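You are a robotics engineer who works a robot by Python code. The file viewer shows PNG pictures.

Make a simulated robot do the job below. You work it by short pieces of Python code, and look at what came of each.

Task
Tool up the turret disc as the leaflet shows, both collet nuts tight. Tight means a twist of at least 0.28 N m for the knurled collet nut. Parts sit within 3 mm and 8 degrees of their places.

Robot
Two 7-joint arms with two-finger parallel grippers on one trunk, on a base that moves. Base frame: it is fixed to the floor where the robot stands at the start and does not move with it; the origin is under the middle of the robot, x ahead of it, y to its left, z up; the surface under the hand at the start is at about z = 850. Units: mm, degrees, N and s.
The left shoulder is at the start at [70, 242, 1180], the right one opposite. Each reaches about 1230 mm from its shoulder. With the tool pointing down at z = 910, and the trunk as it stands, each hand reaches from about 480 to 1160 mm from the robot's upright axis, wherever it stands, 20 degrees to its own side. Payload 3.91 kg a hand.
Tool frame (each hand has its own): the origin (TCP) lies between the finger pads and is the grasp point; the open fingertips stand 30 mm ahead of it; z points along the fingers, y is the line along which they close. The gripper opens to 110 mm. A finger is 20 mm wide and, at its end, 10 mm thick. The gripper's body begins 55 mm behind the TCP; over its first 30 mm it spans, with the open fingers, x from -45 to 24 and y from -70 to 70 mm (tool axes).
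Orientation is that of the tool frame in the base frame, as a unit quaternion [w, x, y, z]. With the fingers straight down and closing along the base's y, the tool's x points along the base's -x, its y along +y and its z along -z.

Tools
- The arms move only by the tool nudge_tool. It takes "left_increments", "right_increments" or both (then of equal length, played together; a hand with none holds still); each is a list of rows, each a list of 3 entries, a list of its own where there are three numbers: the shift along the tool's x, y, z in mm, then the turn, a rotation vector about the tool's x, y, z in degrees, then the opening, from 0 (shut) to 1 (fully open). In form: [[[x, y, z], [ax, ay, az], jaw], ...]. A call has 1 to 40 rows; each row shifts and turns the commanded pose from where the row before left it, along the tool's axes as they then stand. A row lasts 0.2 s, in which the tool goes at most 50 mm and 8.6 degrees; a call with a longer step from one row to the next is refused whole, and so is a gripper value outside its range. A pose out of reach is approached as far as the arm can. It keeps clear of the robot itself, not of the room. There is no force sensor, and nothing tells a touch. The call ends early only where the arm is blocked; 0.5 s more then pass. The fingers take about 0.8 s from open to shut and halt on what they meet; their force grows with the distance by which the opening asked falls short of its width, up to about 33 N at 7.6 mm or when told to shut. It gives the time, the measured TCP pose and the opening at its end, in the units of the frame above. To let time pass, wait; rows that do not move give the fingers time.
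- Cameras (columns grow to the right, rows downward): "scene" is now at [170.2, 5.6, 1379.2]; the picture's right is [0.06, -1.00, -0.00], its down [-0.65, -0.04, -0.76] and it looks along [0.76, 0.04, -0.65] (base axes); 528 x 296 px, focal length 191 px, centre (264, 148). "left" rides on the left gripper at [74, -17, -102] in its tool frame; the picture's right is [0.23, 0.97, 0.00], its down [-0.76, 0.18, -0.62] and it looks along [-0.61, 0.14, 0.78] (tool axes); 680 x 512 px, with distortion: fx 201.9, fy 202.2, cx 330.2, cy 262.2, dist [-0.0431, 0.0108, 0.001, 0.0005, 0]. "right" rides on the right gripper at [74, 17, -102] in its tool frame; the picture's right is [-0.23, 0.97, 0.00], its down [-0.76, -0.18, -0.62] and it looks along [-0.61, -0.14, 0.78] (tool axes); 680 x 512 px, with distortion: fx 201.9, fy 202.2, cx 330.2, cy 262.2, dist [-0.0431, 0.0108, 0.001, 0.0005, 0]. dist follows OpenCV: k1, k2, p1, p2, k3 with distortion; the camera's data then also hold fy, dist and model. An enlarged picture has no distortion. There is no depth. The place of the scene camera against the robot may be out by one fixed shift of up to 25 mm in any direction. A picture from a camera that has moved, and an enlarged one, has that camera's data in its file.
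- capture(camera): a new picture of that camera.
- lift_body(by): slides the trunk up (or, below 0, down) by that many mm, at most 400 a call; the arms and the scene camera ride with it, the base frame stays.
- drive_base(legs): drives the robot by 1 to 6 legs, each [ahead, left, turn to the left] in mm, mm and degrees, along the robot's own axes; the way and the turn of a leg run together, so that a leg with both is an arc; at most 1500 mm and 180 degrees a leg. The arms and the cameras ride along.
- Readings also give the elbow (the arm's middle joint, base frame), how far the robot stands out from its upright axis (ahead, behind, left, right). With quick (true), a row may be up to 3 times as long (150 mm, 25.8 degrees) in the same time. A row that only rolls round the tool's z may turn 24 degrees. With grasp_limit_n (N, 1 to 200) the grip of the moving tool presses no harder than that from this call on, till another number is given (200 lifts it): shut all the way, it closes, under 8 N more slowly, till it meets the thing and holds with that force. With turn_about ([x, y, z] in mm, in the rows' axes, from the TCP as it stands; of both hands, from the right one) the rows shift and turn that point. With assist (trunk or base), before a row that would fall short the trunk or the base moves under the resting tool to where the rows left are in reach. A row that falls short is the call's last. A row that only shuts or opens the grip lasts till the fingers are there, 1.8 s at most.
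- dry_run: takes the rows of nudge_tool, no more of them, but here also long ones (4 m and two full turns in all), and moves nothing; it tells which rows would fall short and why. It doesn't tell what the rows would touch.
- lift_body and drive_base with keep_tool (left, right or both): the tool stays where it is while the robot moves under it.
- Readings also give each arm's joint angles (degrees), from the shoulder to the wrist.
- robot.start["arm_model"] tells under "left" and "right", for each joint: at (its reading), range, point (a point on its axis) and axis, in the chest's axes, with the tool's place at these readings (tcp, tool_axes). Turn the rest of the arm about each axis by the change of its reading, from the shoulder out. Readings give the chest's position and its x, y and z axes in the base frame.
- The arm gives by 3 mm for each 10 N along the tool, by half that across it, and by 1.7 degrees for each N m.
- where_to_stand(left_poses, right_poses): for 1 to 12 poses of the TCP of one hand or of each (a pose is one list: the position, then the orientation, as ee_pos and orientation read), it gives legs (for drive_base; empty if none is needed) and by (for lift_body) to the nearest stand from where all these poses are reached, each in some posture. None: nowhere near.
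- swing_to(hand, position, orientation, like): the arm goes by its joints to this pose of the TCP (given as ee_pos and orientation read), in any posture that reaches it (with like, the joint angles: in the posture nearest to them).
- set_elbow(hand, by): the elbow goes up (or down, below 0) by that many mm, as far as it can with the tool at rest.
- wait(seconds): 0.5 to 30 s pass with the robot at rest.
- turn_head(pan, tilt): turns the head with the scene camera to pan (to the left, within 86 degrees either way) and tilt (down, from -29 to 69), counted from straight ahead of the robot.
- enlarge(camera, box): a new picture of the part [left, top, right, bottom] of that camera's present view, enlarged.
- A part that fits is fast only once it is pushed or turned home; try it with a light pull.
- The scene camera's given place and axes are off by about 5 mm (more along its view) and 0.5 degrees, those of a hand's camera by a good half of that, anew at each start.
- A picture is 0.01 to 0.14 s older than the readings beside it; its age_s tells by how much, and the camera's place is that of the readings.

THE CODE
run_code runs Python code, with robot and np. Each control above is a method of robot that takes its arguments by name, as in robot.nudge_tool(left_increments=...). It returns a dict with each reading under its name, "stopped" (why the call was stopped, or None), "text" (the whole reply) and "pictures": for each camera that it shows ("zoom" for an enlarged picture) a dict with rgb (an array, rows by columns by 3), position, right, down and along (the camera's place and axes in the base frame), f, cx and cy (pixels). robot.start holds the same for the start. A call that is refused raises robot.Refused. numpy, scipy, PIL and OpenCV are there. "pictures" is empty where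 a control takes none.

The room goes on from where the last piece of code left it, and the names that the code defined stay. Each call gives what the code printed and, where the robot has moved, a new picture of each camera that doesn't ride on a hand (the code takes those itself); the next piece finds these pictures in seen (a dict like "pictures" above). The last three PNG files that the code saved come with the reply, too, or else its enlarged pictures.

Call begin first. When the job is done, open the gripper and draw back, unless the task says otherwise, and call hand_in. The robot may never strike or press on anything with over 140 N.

Request:
begin()

```text
The code runs in /workdir/runs/start0.
time_s: 0.0
left_ee_pos: [861.4, 316.9, 1228.1]
left_orientation: [0.0, 0.0, 1.0, 0.0]
left_opening: 110.2
left_joint angles: [100.6, 45.1, -79.3, 84.6, -84.3, 108.4, -138.9]
left_elbow: [469.6, 599.5, 1259.8]
right_ee_pos: [660.6, -283.8, 1215.1]
right_orientation: [-0.002, 0.0, 1.0, 0.0]
right_opening: 110.1
right_joint angles: [88.7, 54.7, -61.1, 114.8, -78.7, 115.3, -117.6]
right_elbow: [409.4, -663.7, 1190.3]
trunk travel left (down, up): [-625.0, 315.0]
robot x, y, heading: [-3.1, -2.2, -0.1]
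stands out: [927.0, 270.0, 689.0, 760.0]
chest position: [12.7, -0.0, 1179.1]
chest axes: [[1.0, 0.0, -0.0099], [0.0, 1.0, 0.0002], [0.0099, -0.0002, 1.0]]
head pan, tilt: [3.2, 40.1]
at 0 s; pictures: scene
```

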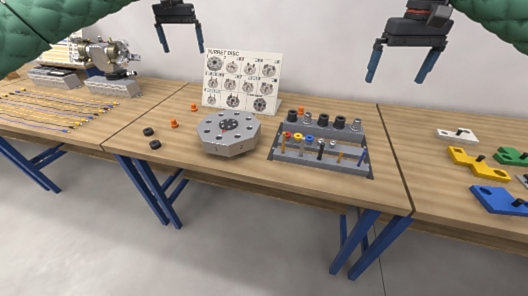

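```python
from PIL import Image
import json
def save(p,name):
    Image.fromarray(p['rgb']).save(name)
print({k:v for k,v in robot.start.items() if k not in ('pictures',)})
r=robot.enlarge(camera='scene',box=[195,42,291,118]); save(r['pictures']['zoom'],'a.png'); print(r['text'])
r=robot.enlarge(camera='scene',box=[260,100,380,185]); save(r['pictures']['zoom'],'b.png')
r=robot.enlarge(camera='scene',box=[135,95,275,170]); save(r['pictures']['zoom'],'c.png')
```

```text
{'stopped': None, 'text': 'time_s: 0.0\nleft_ee_pos: [861.4, 316.9, 1228.1]\nleft_orientation: [0.0, 0.0, 1.0, 0.0]\nleft_opening: 110.2\nleft_joint angles: [100.6, 45.1, -79.3, 84.6, -84.3, 108.4, -138.9]\nleft_elbow: [469.6, 599.5, 1259.8]\nright_ee_pos: [660.6, -283.8, 1215.1]\nright_orientation: [-0.002, 0.0, 1.0, 0.0]\nright_opening: 110.1\nright_joint angles: [88.7, 54.7, -61.1, 114.8, -78.7, 115.3, -117.6]\nright_elbow: [409.4, -663.7, 1190.3]\ntrunk travel left (down, up): [-625.0, 315.0]\nrobot x, y, heading: [-3.1, -2.2, -0.1]\nstands out: [927.0, 270.0, 689.0, 760.0]\nchest position: [12.7, -0.0, 1179.1]\nchest axes: [[1.0, 0.0, -0.0099], [0.0, 1.0, 0.0002], [0.0099, -0.0002, 1.0]]\nhead pan, tilt: [3.2, 40.1]', 'time_s': 0.0, 'left_ee_pos': [861.4, 316.9, 1228.1], 'left_orientation': [0.0, 0.0, 1.0, 0.0], 'left_opening': 110.2, 'left_joint angles': [100.6, 45.1, -79.3, 84.6, -84.3, 108.4, -138.9], 'left_elbow': [469.6, 599.5, 1259.8], 'right_ee_pos': [660.6, -283.8, 1215.1], 'right_orientation': [-0.002, 0.0, 1.0, 0.0], 'right_opening': 110.1, 'right_joint angles': [88.7, 54.7, -61.1, 114.8, -78.7, 115.3, -117.6], 'right_elbow': [409.4, -663.7, 1190.3], 'trunk travel left (down, up)': [-625.0, 315.0], 'robot x, y, heading': [-3.1, -2.2, -0.1], 'stands out': [927.0, 270.0, 689.0, 760.0], 'chest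 position': [12.7, -0.0, 1179.1], 'chest axes': [[1.0, 0.0, -0.0099], [0.0, 1.0, 0.0002], [0.0099, -0.0002, 1.0]], 'head pan, tilt': [3.2, 40.1], 'arm_model': {'left': {'at': [100.63, 45.08, -79.32, 84.57, -84.31, 108.38, -138.92], 'range': [[-66.0, 170.0], [-23.0, 147.0], [-147.0, 147.0], [2.0, 144.0], [-164.0, 164.0], [-115.0, 115.0], [-172.0, 172.0]], 'point': [[58.3, 156.1, 1.3], [58.3, 242.8, 1.3], [170.7, 357.6, 23.5], [456.9, 599.9, 87.1], [593.6, 528.9, 143.5], [834.3, 317.2, 255.1], [835.4, 317.2, 200.1]], 'axis': [[0.0, -1.0, 0.0002], [-0.1941, 0.0002, 0.981], [-0.6927, -0.7081, -0.1369], [0.3195, -0.1311, -0.9385], [-0.7092, 0.6237, -0.3286], [0.657, 0.7538, 0.0127], [-0.019, -0.0003, 0.9998]], 'slides': [False, False, False, False, False, False, False], 'tcp': [837.9, 317.2, 65.1], 'tool_axes': [[-0.9998, 0.0, -0.019], [-0.0001, 1.0, 0.0003], [0.019, 0.0003, -0.9998]]}, 'right': {'at': [88.73, 54.65, -61.08, 114.82, -78.71, 115.26, -117.57], 'range': [[-66.0, 170.0], [-23.0, 147.0], [-147.0, 147.0], [2.0, 144.0], [-164.0, 164.0], [-115.0, 115.0], [-172.0, 172.0]], 'point': [[58.3, -155.6, 1.4], [58.3, -242.2, 1.4], [152.2, -374.6, 0.3], [397.9, -664.5, 15.3], [494.1, -556.0, 91.8], [633.5, -283.7, 239.0], [634.5, -283.8, 184.0]], 'axis': [[0.0, -1.0, 0.0002], [-0.0122, -0.0002, -0.9999], [0.5785, -0.8157, -0.0069], [-0.3838, -0.2796, 0.8801], [0.4104, 0.8021, 0.4338], [-0.8863, 0.4628, -0.0171], [0.0188, -0.0008, -0.9998]], 'slides': [False, False, False, False, False, False, False], 'tcp': [637.0, -283.9, 49.1], 'tool_axes': [[-0.9998, 0.0, -0.0188], [0.0, 1.0, -0.0008], [0.0188, -0.0008, -0.9998]]}}}
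3.90 times; it has an f, cx and cy of its own
at 0 s; pictures: a.png, b.png, c.png
```

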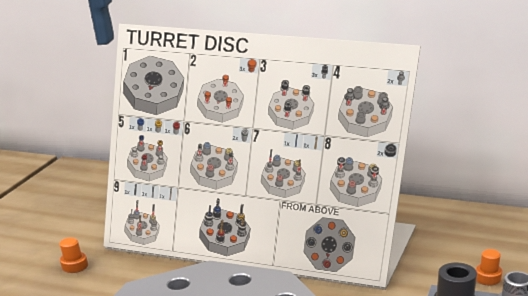

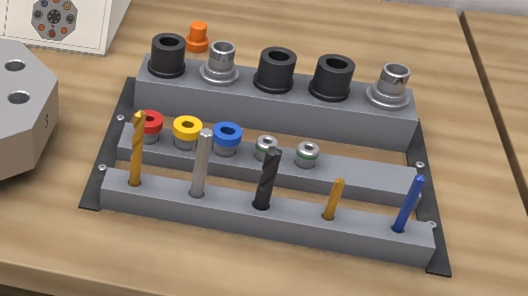

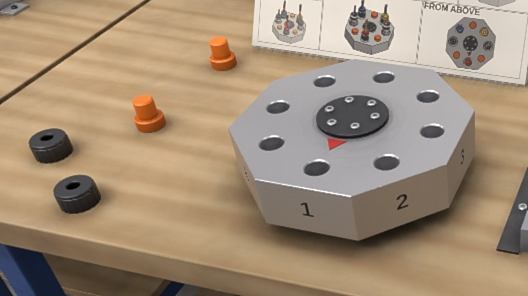

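```python
r=robot.enlarge(camera='scene',box=[203,54,247,79]); save(r['pictures']['zoom'],'a.png'); print(r['text'])
r=robot.enlarge(camera='scene',box=[240,56,284,81]); save(r['pictures']['zoom'],'b.png')
r=robot.enlarge(camera='scene',box=[200,72,244,97]); save(r['pictures']['zoom'],'c.png')
z=r['pictures']['zoom']; print({k:v for k,v in z.items() if k!='rgb'}, z['rgb'].shape)
```

```text
11.84 times; it has an f, cx and cy of its own
{'position': array([ 170.2,    5.6, 1379.2]), 'right': array([ 5.520e-02, -9.985e-01, -8.000e-04]), 'down': array([-0.6508, -0.0354, -0.7584]), 'along': array([ 0.7572,  0.0424, -0.6518]), 'f': 2264.1, 'cx': 761.3, 'cy': 899.8, 'age_s': 0.104} (296, 528, 3)
at 0 s; pictures: a.png, b.png, c.png
```

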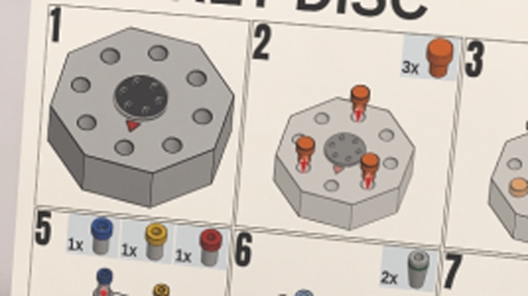

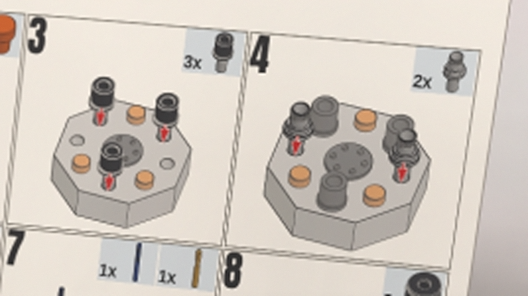

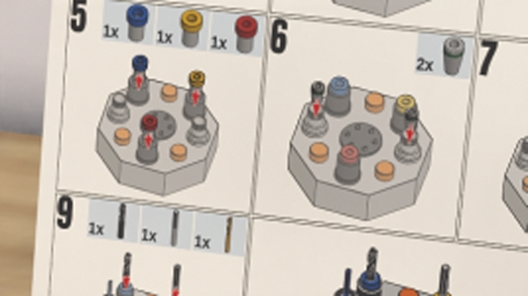

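```python
import cv2, time
from scipy.spatial.transform import Rotation as Rot
S={}
def upd(r):
    for k,v in r.items():
        if k not in('pictures','text','stopped'): S[k]=v
    return r
upd(robot.start)
def q2R(q): return Rot.from_quat([q[1],q[2],q[3],q[0]]).as_matrix()
def R2q(R):
    q=Rot.from_matrix(R).as_quat(); return [q[3],q[0],q[1],q[2]]
def pose(h): return np.array(S[h+'_ee_pos'],float), q2R(S[h+'_orientation'])
def ray(p,u,v):
    if 'dist' in p and p['dist'] is not None:
        K=np.array([[p['f'],0,p['cx']],[0,p.get('fy',p['f']),p['cy']],[0,0,1]])
        xy=cv2.undistortPointsIter(np.array([[[u,v]]],float),K,np.array(p['dist'],float),None,None,(3,50,1e-9))[0,0]
    else: xy=((u-p['cx'])/p['f'],(v-p['cy'])/p['f'])
    d=p['along']+xy[0]*p['right']+xy[1]*p['down']
    return np.array(p['position'],float),d/np.linalg.norm(d)
def onz(p,u,v,z):
    o,d=ray(p,u,v); return o+d*(z-o[2])/d[2]
def proj(p,X):
    X=np.atleast_2d(np.array(X,float))-p['position']
    c=np.stack([X@p['right'],X@p['down'],X@p['along']],1)
    if 'dist' in p and p['dist'] is not None:
        K=np.array([[p['f'],0,p['cx']],[0,p.get('fy',p['f']),p['cy']],[0,0,1]])
        return cv2.projectPoints(c,np.zeros(3),np.zeros(3),K,np.array(p['dist'],float))[0][:,0]
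    return np.stack([p['cx']+p['f']*c[:,0]/c[:,2],p['cy']+p['f']*c[:,1]/c[:,2]],1)
def tri(rs):
    A=np.zeros((3,3));b=np.zeros(3)
    for o,d in rs:
        M=np.eye(3)-np.outer(d,d);A+=M;b+=M@o
    X=np.linalg.solve(A,b)
    return X,[round(float(np.linalg.norm(np.cross(X-o,d))),2) for o,d in rs]
def cap(c): 
    r=robot.capture(camera=c); upd(r); return r['pictures'][c]
def zoom(c,box): return robot.enlarge(camera=c,box=[float(b) for b in box])['pictures']['zoom']
L=cap('left');R_=cap('right')
save(L,'a.png');save(R_,'b.png')
print({k:v for k,v in L.items() if k!='rgb'})
sc=robot.start['pictures']['scene']
for n,(u,v) in dict(discfront=(229,157),plug1=(174,127),plug2=(194,111),plug3=(301,113),nut1=(148,134),nut2=(155,148),leafL=(202,107),leafR=(276,115),rackFL=(267,160),rackFR=(373,179),edge=(250,183)).items(): print(n,onz(sc,u,v,850).round())
```

```text
{'position': array([ 789.4,  297.7, 1330. ]), 'right': array([-0.2281,  0.9736,  0.0016]), 'down': array([0.7622, 0.1775, 0.6225]), 'along': array([ 0.6059,  0.1432, -0.7826]), 'f': 201.9, 'cx': 330.2, 'cy': 262.2, 'fy': 202.2, 'dist': array([-0.0431,  0.0108,  0.001 ,  0.0005,  0.    ]), 'model': 'radial', 'age_s': 0.1}
discfront [722. 178. 850.]
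plug1 [918. 487. 850.]
plug2 [1075.  441.  850.]
plug3 [1085. -143.  850.]
nut1 [855. 584. 850.]
nut2 [760. 503. 850.]
leafL [1121.  410.  850.]
leafR [1057.   -9.  850.]
rackFL [713.  24. 850.]
rackFR [ 637. -358.  850.]
edge [595.  79. 850.]
at 0 s; pictures: a.png, b.png
```

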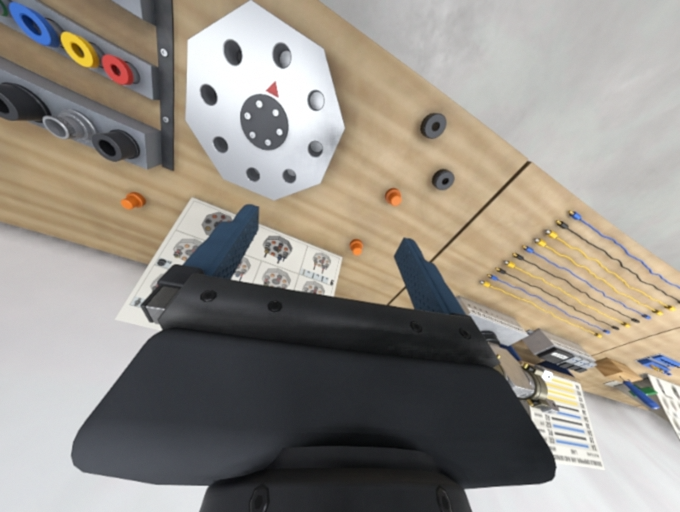

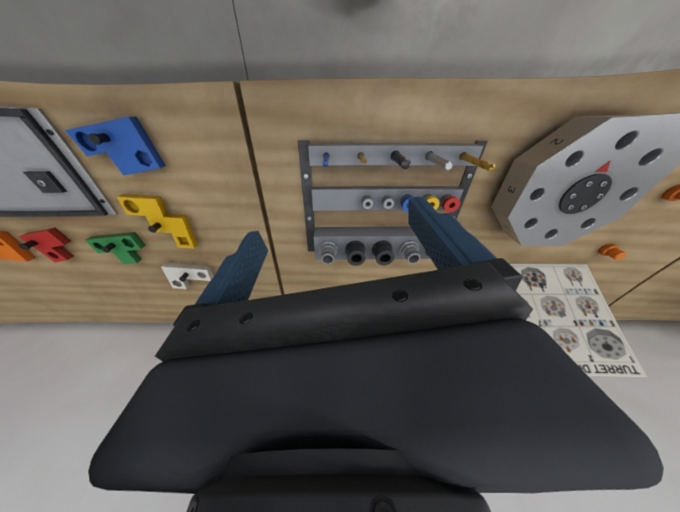

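```python
JAW={'left':1.0,'right':1.0}
def rows_to(p0,R0,p1,R1,jaw,v=40.,w=7.5,n=None):
    rv=Rot.from_matrix(R0.T@R1).as_rotvec()
    if n is None: n=int(max(1,np.ceil(np.linalg.norm(p1-p0)/v),np.ceil(np.degrees(np.linalg.norm(rv))/w)))
    rows=[];R=R0.copy();dp=(p1-p0)/n;dR=Rot.from_rotvec(rv/n).as_matrix()
    for i in range(n):
        rows.append([[float(x) for x in R.T@dp],[float(x) for x in np.degrees(rv/n)],float(jaw)]);R=R@dR
    return rows
def nudge(h,rows,**kw):
    r=None
    for i in range(0,len(rows),40):
        r=upd(robot.nudge_tool(**{h+'_increments':rows[i:i+40]},**kw))
        if r['stopped']: print('STOPPED',r['stopped']); break
    return r
def move(h,p1,R1=None,jaw=None,v=40.,w=7.5,**kw):
    p0,R0=pose(h)
    if R1 is None: R1=R0
    if jaw is not None: JAW[h]=jaw
    return nudge(h,rows_to(p0,R0,np.array(p1,float),R1,JAW[h],v,w),**kw)
def dry(h,p1,R1):
    p0,R0=pose(h)
    return robot.dry_run(**{h+'_increments':rows_to(p0,R0,np.array(p1,float),R1,JAW[h])[:40]})['text']
RD=np.array([[-1.,0,0],[0,1,0],[0,0,-1]])
def Rz(a): return Rot.from_euler('z',a,degrees=True).as_matrix()
def Ry(a): return Rot.from_euler('y',a,degrees=True).as_matrix()
def Rx(a): return Rot.from_euler('x',a,degrees=True).as_matrix()
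def down(yaw=0,pitch=0): return Rz(yaw)@Ry(-pitch)@RD   # pitch>0: fingers lean forward
def st(h):
    p,R=pose(h); print(h,p,'z',R[:,2].round(3),'yaw',round(np.degrees(np.arctan2(-R[0,1],R[1,1])),1),'open',S[h+'_opening'],'J',S[h+'_joint angles'],'t',S['time_s'])
print(down(0,60)[:,2])
print(dry('left',[930,220,1130],down(0,55)))
```

```text
[ 0.8660254  0.        -0.5      ]
every row is in reach
at 0 s; pictures: scene
```

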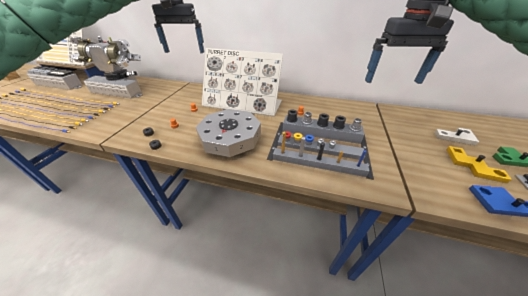

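```python
r=move('left',[930,220,1130],down(0,55)); st('left'); print(r['pictures'].keys())
L=cap('left'); save(L,'a.png')
```

```text
left [ 930.4  220.8 1128.6] z [ 0.819 -0.    -0.573] yaw -0.2 open 110.2 J [89.4, 47.5, -82.0, 104.5, -136.7, 68.3, -116.5] t 2.9
dict_keys([])
at 3 s; pictures: scene, a.png
```

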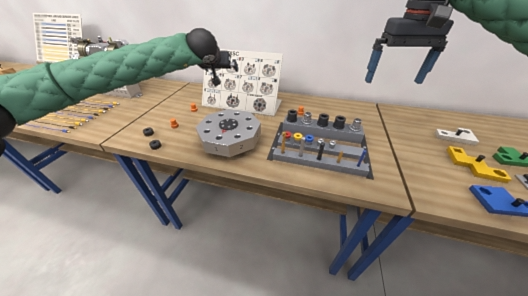

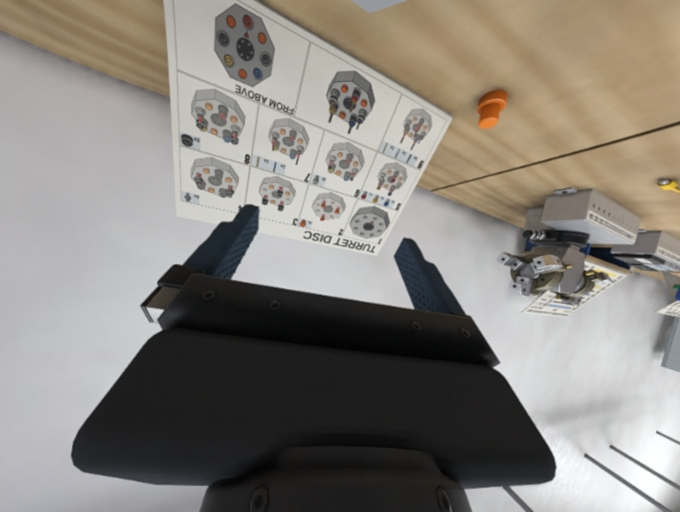

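```python
def zs(c,box,name,rot=True):
    z=zoom(c,box); im=z['rgb'][::-1,::-1] if rot else z['rgb']; Image.fromarray(np.ascontiguousarray(im)).save(name); return z
zs('left',[180,0,320,105],'a.png')
zs('left',[305,55,445,160],'b.png')
zs('left',[175,80,315,185],'c.png')
```

```text
at 3 s; pictures: a.png, b.png, c.png
```

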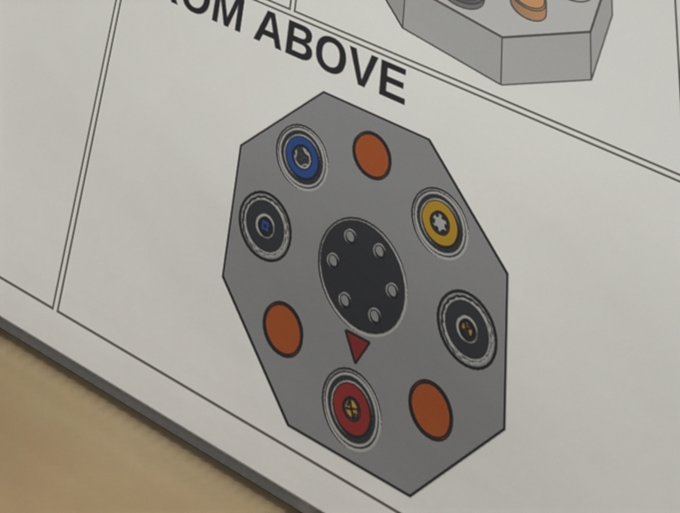

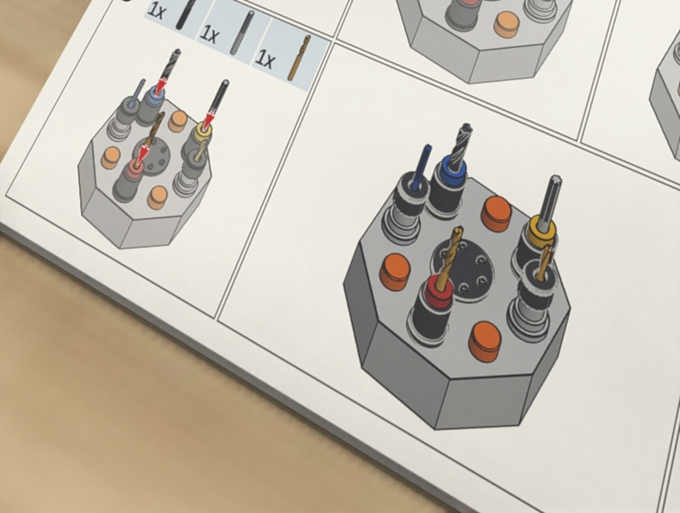

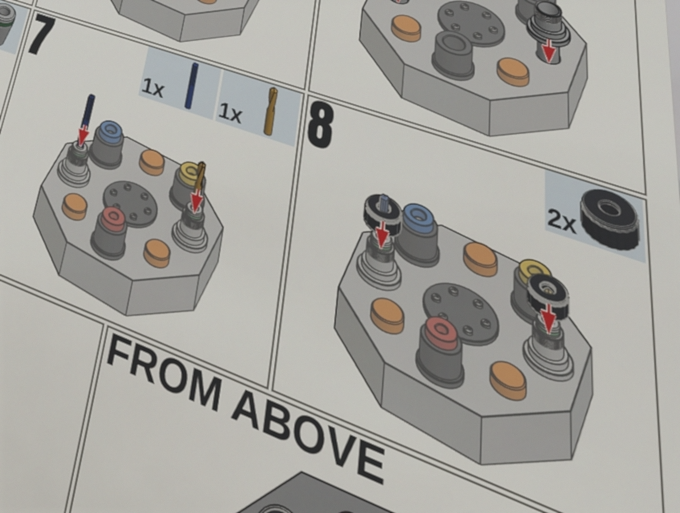

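```python
zs('left',[310,130,420,212],'a.png')
zs('left',[175,135,310,236],'b.png')
zs('left',[300,175,400,250],'c.png')
```

```text
at 3 s; pictures: a.png, b.png, c.png
```

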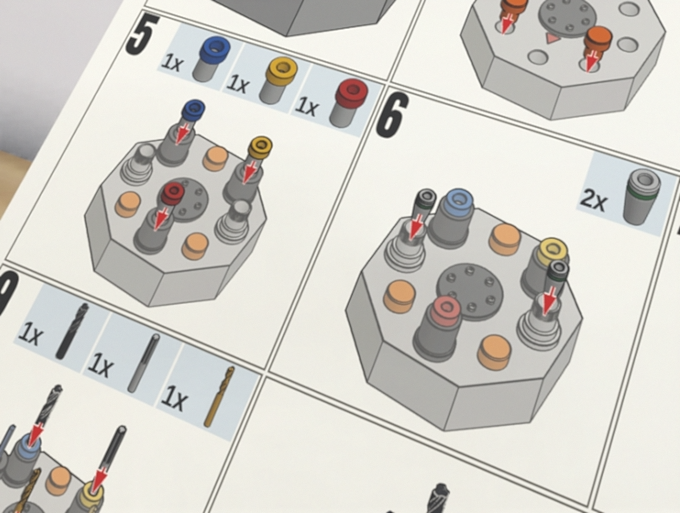

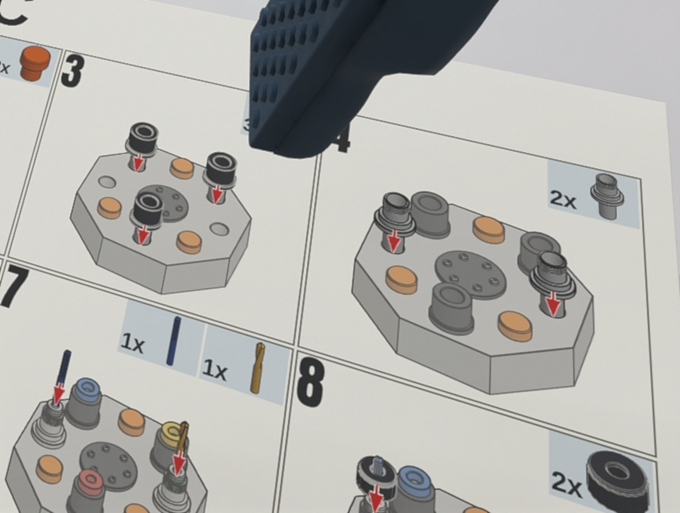

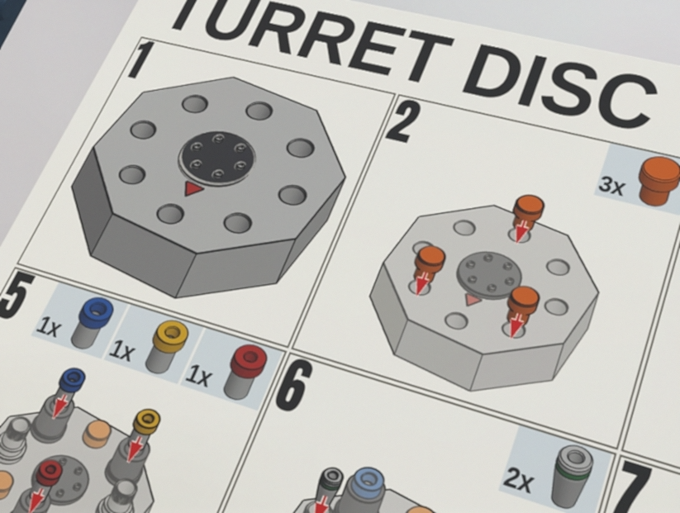

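```python
move('left',[850,210,1110],down(0,0)); st('left')
move('right',[790,-170,1130],down(0,0)); st('right')
L=cap('left');R_=cap('right'); save(L,'a.png'); save(R_,'b.png')
```

```text
left [ 849.4  208.4 1112.1] z [ 0.    -0.002 -1.   ] yaw 0.3 open 110.2 J [94.3, 40.9, -81.5, 91.5, -86.8, 100.7, -128.5] t 4.8
right [ 789.9 -169.1 1130.8] z [ 0.002 -0.002 -1.   ] yaw -0.0 open 110.1 J [96.5, 41.4, -82.1, 100.1, -83.6, 100.8, -120.4] t 7.0
at 7 s; pictures: scene, a.png, b.png
```

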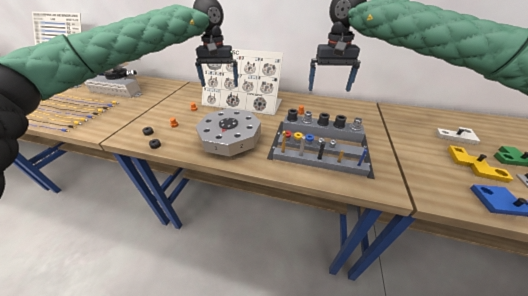

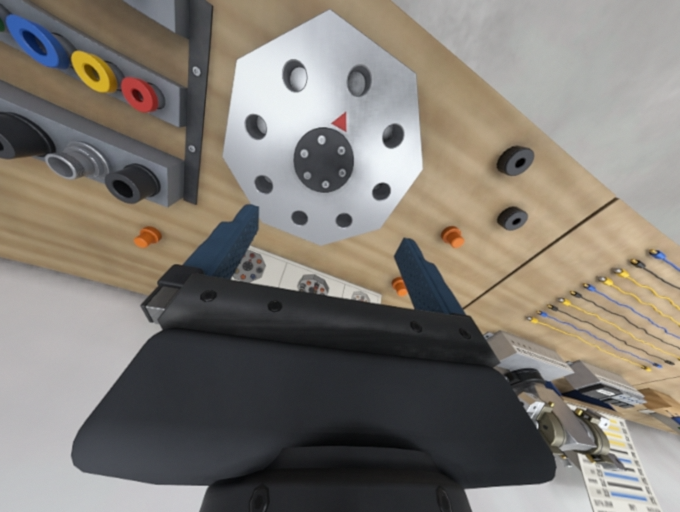

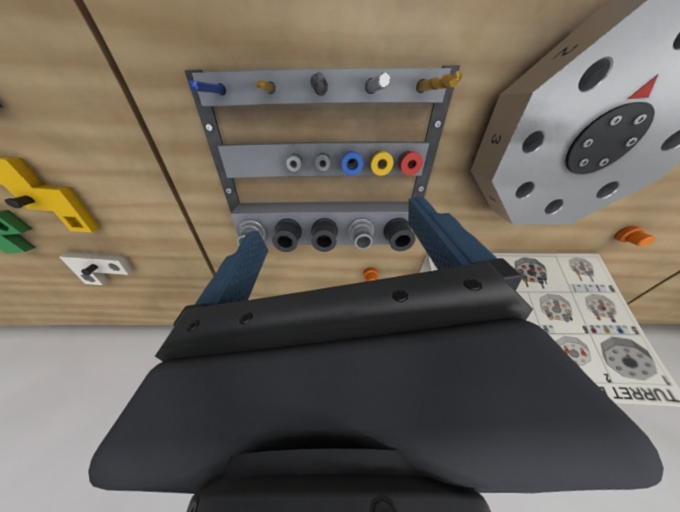

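```python
def look(c,X,half,p=None):
    """enlarged picture around world point X; half = half width in px of the plain picture"""
    if p is None: p=cap(c)
    u,v=proj(p,X)[0]; H,W=p['rgb'].shape[:2]; hv=half*H/W
    u=min(max(u,half),W-half); v=min(max(v,hv),H-hv)
    z=zoom(c,[u-half,v-hv,u+half,v+hv])
    if c!='scene':
        z['tcp'],z['Rt']=pose(c)
    z['cam']=c
    return z
z1=zoom('left',[200,40,450,250]); save(z1,'a.png'); print({k:v for k,v in z1.items() if k!='rgb'})
z2=zoom('right',[180,50,470,270]); save(z2,'b.png')
```

```text
{'position': array([ 776.7,  191. , 1214.9]), 'right': array([-0.233 ,  0.9725, -0.0015]), 'down': array([0.76  , 0.183 , 0.6237]), 'along': array([ 0.6068,  0.1441, -0.7817]), 'f': 469.7, 'cx': 353.3, 'cy': 541.6, 'age_s': 0.088}
at 7 s; pictures: a.png, b.png
```

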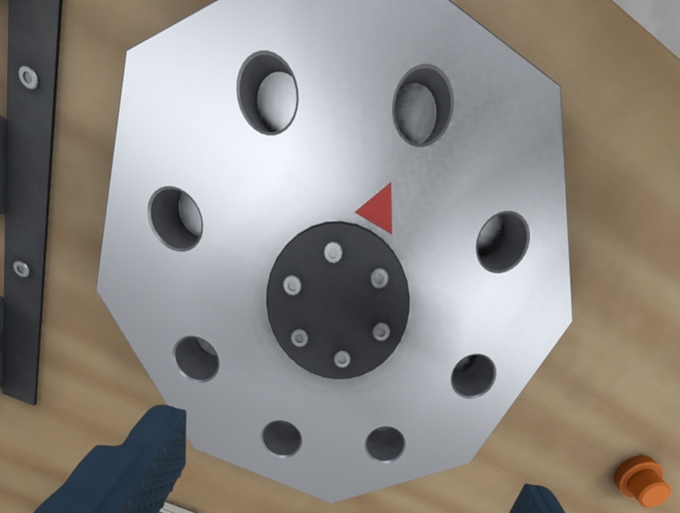

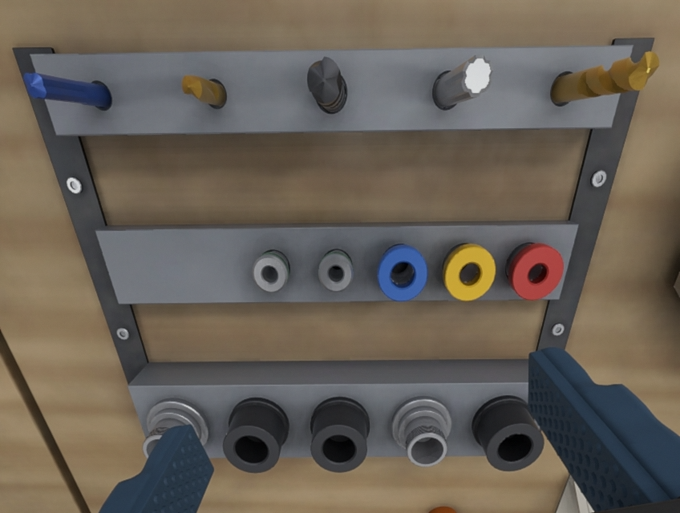

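```python
zsr=zoom('scene',[260,100,380,185]); zsd=zoom('scene',[135,95,275,170])
for n,a,b in [('gold drill tip',(138,110),(655,56)),('reamer tip',(206,130),(478,75)),('endmill',(273,151),(326,72)),('cdrill',(340,179),(188,82)),('tap',(421,177),(28,80)),('red',(149,118),(538,272)),('yel',(187,125),(469,272)),('blue',(227,131),(402,272)),('col1',(266,142),(336,272)),('col2',(308,150),(270,272)),('holderA',(168,41),(515,447)),('chuckA',(222,47),(427,450)),('holderB',(277,55),(340,448)),('holderC',(335,63),(251,449)),('gd base',(135,182),(568,89)),('tap base',(399,228),(99,95))]:
    X,e=tri([ray(zsr,*a),ray(z2,*b)]); print(n,X.round(1),e)
for n,a,b in [('h1',(316,167),(423,105)),('h2',(386,162),(267,92)),('h3',(432,131),(175,218)),('h4',(427,96),(196,359)),('h5',(384,77),(281,438)),('h6',(324,80),(385,444)),('h7',(278,106),(473,375)),('h8',(271,143),(502,241)),('hub',(352,114),(338,303))]:
    X,e=tri([ray(zsd,*a),ray(z1,*b)]); print(n,X.round(1),e)
```

```text
gold drill tip [717.7 -31.1 984.6] [1.9, 1.9]
reamer tip [706.5 -98.1 970.9] [3.01, 3.01]
endmill [ 689.5 -162.4  959.9] [3.79, 3.79]
cdrill [ 675.7 -229.5  937.7] [3.81, 3.81]
tap [ 660.7 -296.4  955.7] [3.96, 3.96]
red [811.1 -50.8 906.9] [2.56, 2.56]
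yel [801.2 -95.  905.3] [2.29, 2.29]
blue [ 790.7 -139.2  906.3] [2.84, 2.84]
col1 [ 782.3 -183.3  898.3] [3.27, 3.27]
col2 [ 772.4 -228.5  896.1] [3.93, 3.93]
holderA [919.6 -76.6 947.7] [1.22, 1.22]
chuckA [ 906.2 -141.8  949. ] [1.83, 1.83]
holderB [ 889.7 -205.6  949.2] [2.43, 2.43]
holderC [ 876.9 -272.2  947.2] [2.79, 2.79]
gd base [721.1 -31.9 886.5] [4.78, 4.78]
tap base [ 661.9 -297.   885.7] [5.33, 5.33]
h1 [748.3 215.  923.1] [1.41, 1.41]
h2 [760.7 144.9 922.6] [1.72, 1.72]
h3 [819.1 103.9 922. ] [2.18, 2.18]
h4 [888.6 117.2 922.9] [1.79, 1.79]
h5 [928.3 174.6 923.2] [1.97, 1.97]
h6 [914.5 244.2 925.7] [1.36, 1.36]
h7 [857.3 284.4 924.6] [1.24, 1.24]
h8 [788.4 272.9 922.5] [0.94, 0.94]
hub [836.4 194.5 930.2] [1.66, 1.66]
at 7 s; pictures: 028_zoom.png, 029_zoom.png
```

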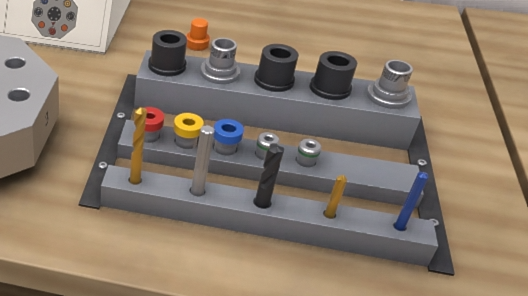

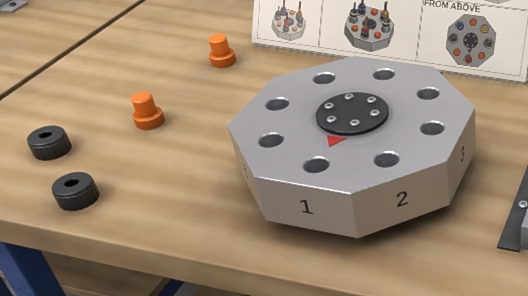

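```python
HUB=np.array([838,194,921.])
views={'left':[],'right':[]}
def goview(h,X,R,d,off=(0,0)):
    s=-1 if h=='left' else 1
    t=np.array([74-0.16*d+off[0],s*(17-0.03*d)+off[1],-102+d])
    p=X-R@t
    t=dry(h,p,R)
    if 'every row' not in t: print('skip',t); return False
    move(h,p,R); return True
def discview(h):
    p=cap(h)
    th=np.radians(np.arange(0,360,30)); uv=proj(p,HUB+118*np.c_[np.cos(th),np.sin(th),0*th])
    lo=np.maximum(uv.min(0),0); hi=np.minimum(uv.max(0),[680,512])
    z=zoom(h,[lo[0],lo[1],hi[0],hi[1]]); z['tcp'],z['Rt']=pose(h); z['cam']=h
    views[h].append(z); return z
move('right',[700,-330,1200],down(0,0))
for yaw,pitch,d in [(0,0,260),(-35,0,300),(-35,25,270),(0,30,280),(0,-15,260),(45,0,240),(90,0,260),(90,25,300),(135,0,280),(180,0,250)]:
    if goview('left',HUB,down(yaw,pitch),d):
        discview('left'); st('left')
def sheet(ims,name,cols=3,sc=0.5):
    ims=[cv2.resize(i,(int(680*sc),int(512*sc)),interpolation=cv2.INTER_AREA) for i in ims]
    while len(ims)%cols: ims.append(np.zeros_like(ims[0]))
    Image.fromarray(np.vstack([np.hstack(ims[i:i+cols]) for i in range(0,len(ims),cols)])).save(name)
sheet([v['rgb'] for v in views['left']],'a.png',4)
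```

```text
left [ 869.8  204.7 1078.4] z [-0.002  0.    -1.   ] yaw -0.1 open 110.2 J [92.1, 39.6, -82.4, 89.2, -88.8, 98.5, -130.4] t 10.1
left [ 864.5  186.8 1118.9] z [-0.004 -0.001 -1.   ] yaw -34.9 open 110.2 J [93.9, 37.9, -80.8, 88.7, -87.4, 101.4, -163.6] t 11.5
left [ 807.8  224.2 1085.6] z [ 0.355 -0.245 -0.902] yaw -34.9 open 110.2 J [86.0, 53.1, -75.4, 109.0, -98.0, 77.5, -159.3] t 12.8
left [ 773.8  202.7 1089.2] z [ 0.499  0.005 -0.867] yaw 0.3 open 110.2 J [87.1, 51.0, -77.5, 117.5, -114.6, 87.3, -115.1] t 14.1
left [ 908.   202.7 1065.4] z [-0.264  0.007 -0.965] yaw -0.4 open 110.2 J [91.9, 32.3, -84.8, 73.2, -80.4, 107.5, -137.3] t 15.9
left [ 858.3  225.5 1058.5] z [ 0.002 -0.004 -1.   ] yaw 44.9 open 110.2 J [95.7, 42.4, -89.7, 91.5, -86.0, 93.4, -85.9] t 17.8
left [ 825.7  226.6 1078.7] z [-0.001  0.004 -1.   ] yaw 90.2 open 110.2 J [97.6, 44.4, -90.1, 96.0, -84.5, 94.5, -38.1] t 19.6
left [ 834.2  133.5 1109.6] z [-0.     0.42  -0.908] yaw 90.1 open 110.2 J [109.3, 28.4, -105.4, 91.3, -86.3, 104.9, -31.3] t 20.9
left [ 809.4  207.6 1099.9] z [ 0.004 -0.002 -1.   ] yaw 134.7 open 110.2 J [108.5, 43.4, -102.8, 98.3, -77.3, 87.7, 8.1] t 22.7
left [ 804.9  186.9 1069. ] z [ 0.  0. -1.] yaw -179.8 open 110.2 J [108.2, 41.7, -105.7, 99.5, -77.7, 84.2, 55.7] t 24.5
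at 25 s; pictures: scene, a.png
```

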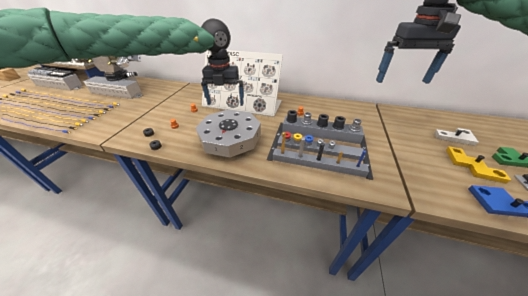

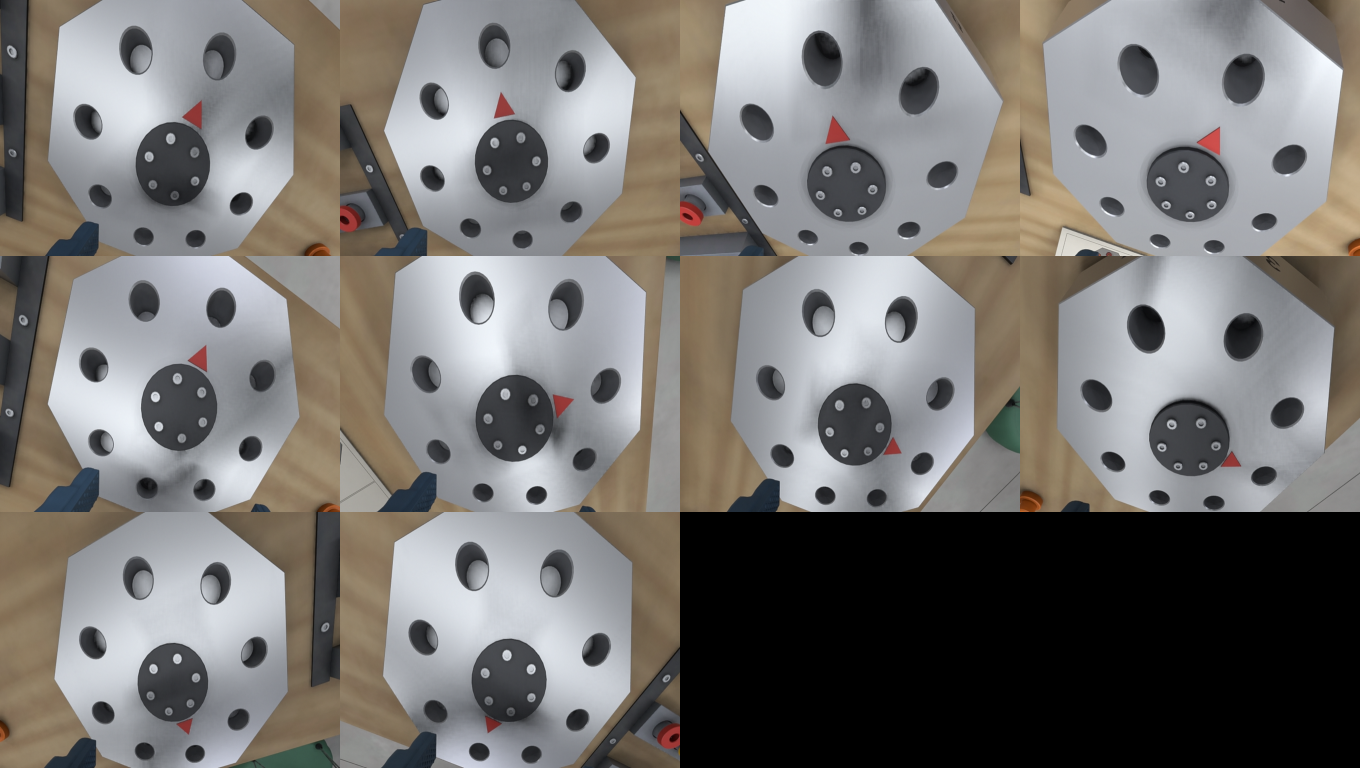

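```python
move('left',[810,350,1150],down(90,0)); move('left',[800,560,1180],down(0,0)); st('left')
move('right',[780,0,1150],down(0,0))
for yaw,pitch,d in [(0,0,260),(35,0,300),(35,25,270),(0,30,280),(0,-12,260),(-45,0,240),(-90,0,260),(-135,0,280),(-180,0,250)]:
    if goview('right',HUB,down(yaw,pitch),d):
        discview('right'); st('right')
sheet([v['rgb'] for v in views['right']],'a.png',4)
```

```text
left [ 797.8  559.  1179.5] z [ 0.002  0.004 -1.   ] yaw 0.1 open 110.2 J [109.0, 64.3, -95.0, 86.9, -82.9, 102.1, -156.9] t 31.0
right [ 873.8  183.2 1082.7] z [-0.004  0.004 -1.   ] yaw -0.1 open 110.1 J [94.7, 5.0, -85.5, 68.9, -87.6, 95.6, -115.8] t 35.9
right [ 861.   204.2 1114.9] z [ 0.  0. -1.] yaw 35.2 open 110.1 J [96.4, 3.4, -84.2, 68.3, -86.9, 97.6, -149.7] t 37.8
right [ 804.9  157.7 1088.3] z [ 0.354  0.24  -0.904] yaw 35.0 open 110.1 J [93.2, 17.6, -84.5, 96.3, -104.7, 77.9, -135.0] t 39.0
right [ 778.4  187.9 1089.8] z [ 0.493  0.006 -0.87 ] yaw 0.2 open 110.1 J [95.7, 11.5, -87.5, 97.8, -114.0, 90.2, -94.3] t 40.7
right [ 901.9  183.6 1068.1] z [-0.207 -0.004 -0.978] yaw -0.1 open 110.1 J [91.4, -0.1, -81.0, 54.7, -84.4, 104.5, -123.3] t 42.4
right [ 855.7  162.6 1058.2] z [ 0.006 -0.002 -1.   ] yaw -45.0 open 110.1 J [91.6, 8.2, -83.5, 74.7, -91.1, 96.5, -68.5] t 44.3
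right [ 829.   161.5 1079.2] z [-0.004  0.001 -1.   ] yaw -89.8 open 110.1 J [92.4, 9.4, -82.4, 78.8, -89.5, 97.8, -20.5] t 46.0
right [ 810.9  180.5 1099.6] z [-0.004 -0.002 -1.   ] yaw -135.1 open 110.1 J [91.9, 8.0, -80.6, 79.8, -90.3, 99.6, 27.0] t 48.0
right [ 805.5  202.2 1069.2] z [ 0.008 -0.002 -1.   ] yaw 179.8 open 110.1 J [90.8, 6.3, -81.6, 79.4, -91.8, 98.0, 73.3] t 49.5
at 50 s; pictures: scene, a.png
```

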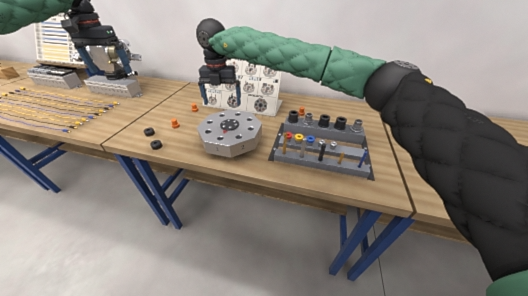

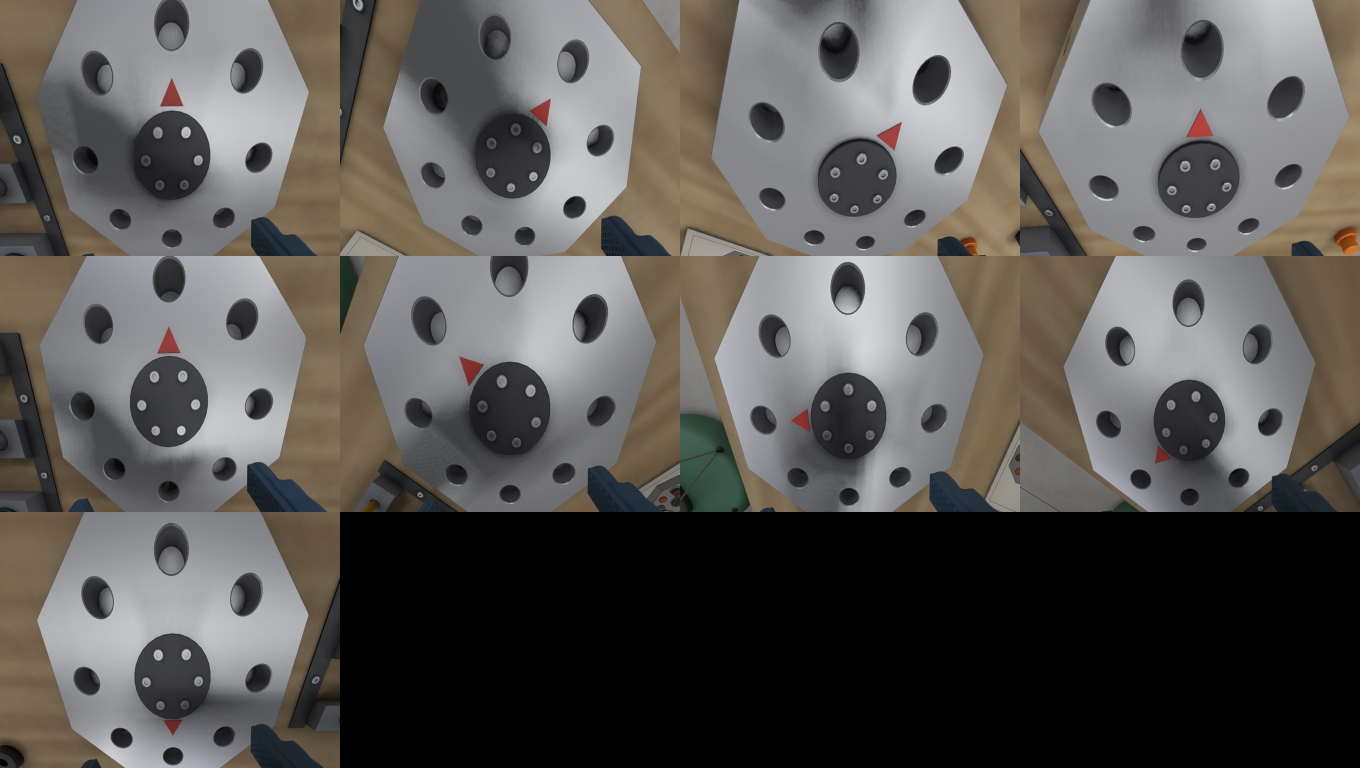

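```python
from scipy.optimize import least_squares
from scipy import ndimage as ndi
def ortho(p,c,half,res=0.2):
    n=int(2*half/res); a=(np.arange(n)-(n-1)/2)*res
    # picture up = +x, picture left = +y
    XX=c[0]-a[:,None]+0*a[None,:]; YY=c[1]-a[None,:]+0*a[:,None]
    uv=proj(p,np.c_[XX.ravel(),YY.ravel(),np.full(XX.size,c[2])]).astype(np.float32).reshape(n,n,2)
    return cv2.remap(p['rgb'],uv[...,0]-PO,uv[...,1]-PO,cv2.INTER_CUBIC)
PO=0.0
def samp(p,X,ch=None):
    uv=proj(p,X.reshape(-1,3))-PO
    im=p['rgb'].astype(np.float32)
    out=np.stack([ndi.map_coordinates(im[...,k],[uv[:,1],uv[:,0]],order=1,cval=np.nan) for k in range(3)],-1)
    return out.reshape(X.shape[:-1]+(3,))
def circ_edges(p,c,r,w,pol=0,n=90,step=0.05,sig=0.15):
    th=np.linspace(0,2*np.pi,n,endpoint=False); rr=np.arange(r-w,r+w,step)
    X=np.zeros((n,len(rr),3)); X[...,0]=c[0]+np.cos(th)[:,None]*rr; X[...,1]=c[1]+np.sin(th)[:,None]*rr; X[...,2]=c[2]
    I=samp(p,X); ok=~np.isnan(I).any((1,2)); I=np.nan_to_num(I)
    g=ndi.gaussian_filter1d(I,sig/step,axis=1,order=1,mode='nearest')/step
    g=np.linalg.norm(g,axis=2) if pol==0 else pol*g.sum(2)/np.sqrt(3)
    k=g.argmax(1); s=g.max(1)
    ok&=(k>1)&(k<len(rr)-2)
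    return X[np.arange(n),k][ok],s[ok]
def fitc(P,c,r,fixr=False,fs=0.1):
    f=lambda x: np.hypot(P[:,0]-x[0],P[:,1]-x[1])-(r if fixr else x[2])
    s=least_squares(f,[c[0],c[1],r],loss='cauchy',f_scale=fs*5); s=least_squares(f,s.x,loss='cauchy',f_scale=fs)
    return s.x,np.median(np.abs(s.fun))
def findc(p,c,r,ws=(4,1.5,0.8),pol=0,fixr=False):
    c=np.array(c,float)
    for w in ws:
        P,s=circ_edges(p,c,r,w,pol)
        if len(P)<25: return None
        x,e=fitc(P,c,r,fixr); c[:2]=x[:2]; r=r if fixr else x[2]
    return c,r,e,len(P)
sheet([ortho(v,HUB,130,0.4) for v in views['left'][:3]+views['right'][:3]],'a.png',3,0.6)
A0=np.degrees(np.arctan2(215-194,748.3-838))
def holes(c,a0,rad): 
    a=np.radians(a0+45*np.arange(8)); return np.c_[c[0]+rad*np.cos(a),c[1]+rad*np.sin(a),np.full(8,c[2])]
print(A0)
for h in views:
  for v in views[h][:2]:
    for H in holes(HUB,A0,92):
        o=findc(v,H,13.5,pol=1); print(h,None if o is None else (o[0].round(2),round(o[1],2),round(o[2],3),o[3]))
Image.fromarray(ortho(views['left'][0],holes(HUB,A0,92)[0],25,0.08)).save('b.png')
```

```text
166.82358124715643
left (array([748.4 , 217.08, 921.  ]), np.float64(14.04), np.float64(0.048), 90)
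left (array([760.72, 147.21, 921.  ]), np.float64(14.0), np.float64(0.004), 90)
left (array([818.77, 106.54, 921.  ]), np.float64(13.98), np.float64(0.045), 90)
left (array([887.59, 119.46, 921.  ]), np.float64(13.01), np.float64(0.119), 90)
left (array([928.04, 176.81, 921.  ]), np.float64(12.89), np.float64(0.101), 90)
left (array([915.88, 246.16, 921.  ]), np.float64(12.91), np.float64(0.085), 90)
left (array([858.99, 287.45, 921.  ]), np.float64(13.9), np.float64(0.057), 90)
left (array([789.09, 275.19, 921.  ]), np.float64(14.01), np.float64(0.048), 90)
left (array([748.46, 214.79, 921.  ]), np.float64(14.1), np.float64(0.047), 90)
left (array([760.83, 144.72, 921.  ]), np.float64(14.02), np.float64(0.043), 90)
left (array([819.  , 103.99, 921.  ]), np.float64(13.99), np.float64(0.05), 90)
left (array([888.18, 117.14, 921.  ]), np.float64(13.01), np.float64(0.108), 90)
left (array([928.71, 174.85, 921.  ]), np.float64(13.01), np.float64(0.109), 90)
left (array([916.6 , 244.45, 921.  ]), np.float64(13.07), np.float64(0.115), 90)
left (array([859.44, 285.49, 921.  ]), np.float64(14.04), np.float64(0.053), 90)
left (array([789.3 , 273.18, 921.  ]), np.float64(14.09), np.float64(0.047), 90)
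right (array([742.51, 216.91, 921.  ]), np.float64(14.13), np.float64(0.03), 73)
right (array([755.04, 147.34, 921.  ]), np.float64(13.35), np.float64(0.145), 90)
right (array([813.15, 105.9 , 921.  ]), np.float64(12.81), np.float64(0.053), 90)
right (array([882.79, 118.38, 921.  ]), np.float64(13.02), np.float64(0.098), 90)
right (array([923.55, 176.44, 921.  ]), np.float64(13.03), np.float64(0.099), 90)
right (array([911.36, 246.31, 921.  ]), np.float64(13.13), np.float64(0.121), 90)
right (array([854.  , 287.74, 921.  ]), np.float64(14.11), np.float64(0.051), 90)
right (array([792.21, 272.86, 921.  ]), np.float64(12.11), np.float64(0.325), 88)
right (array([750.62, 213.35, 921.  ]), np.float64(12.73), np.float64(0.258), 86)
right (array([757.48, 145.16, 921.  ]), np.float64(11.23), np.float64(0.3), 75)
right (array([812.24, 104.64, 921.  ]), np.float64(12.83), np.float64(0.033), 90)
right (array([881.87, 117.21, 921.  ]), np.float64(13.22), np.float64(0.107), 90)
right (array([922.59, 174.96, 921.  ]), np.float64(13.12), np.float64(0.17), 90)
right (array([910.53, 244.82, 921.  ]), np.float64(13.19), np.float64(0.084), 90)
right (array([854.76, 285.55, 921.  ]), np.float64(14.57), np.float64(0.219), 75)
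right (array([789.33, 272.29, 921.  ]), np.float64(11.74), np.float64(0.295), 86)
at 50 s; pictures: a.png, b.png
```

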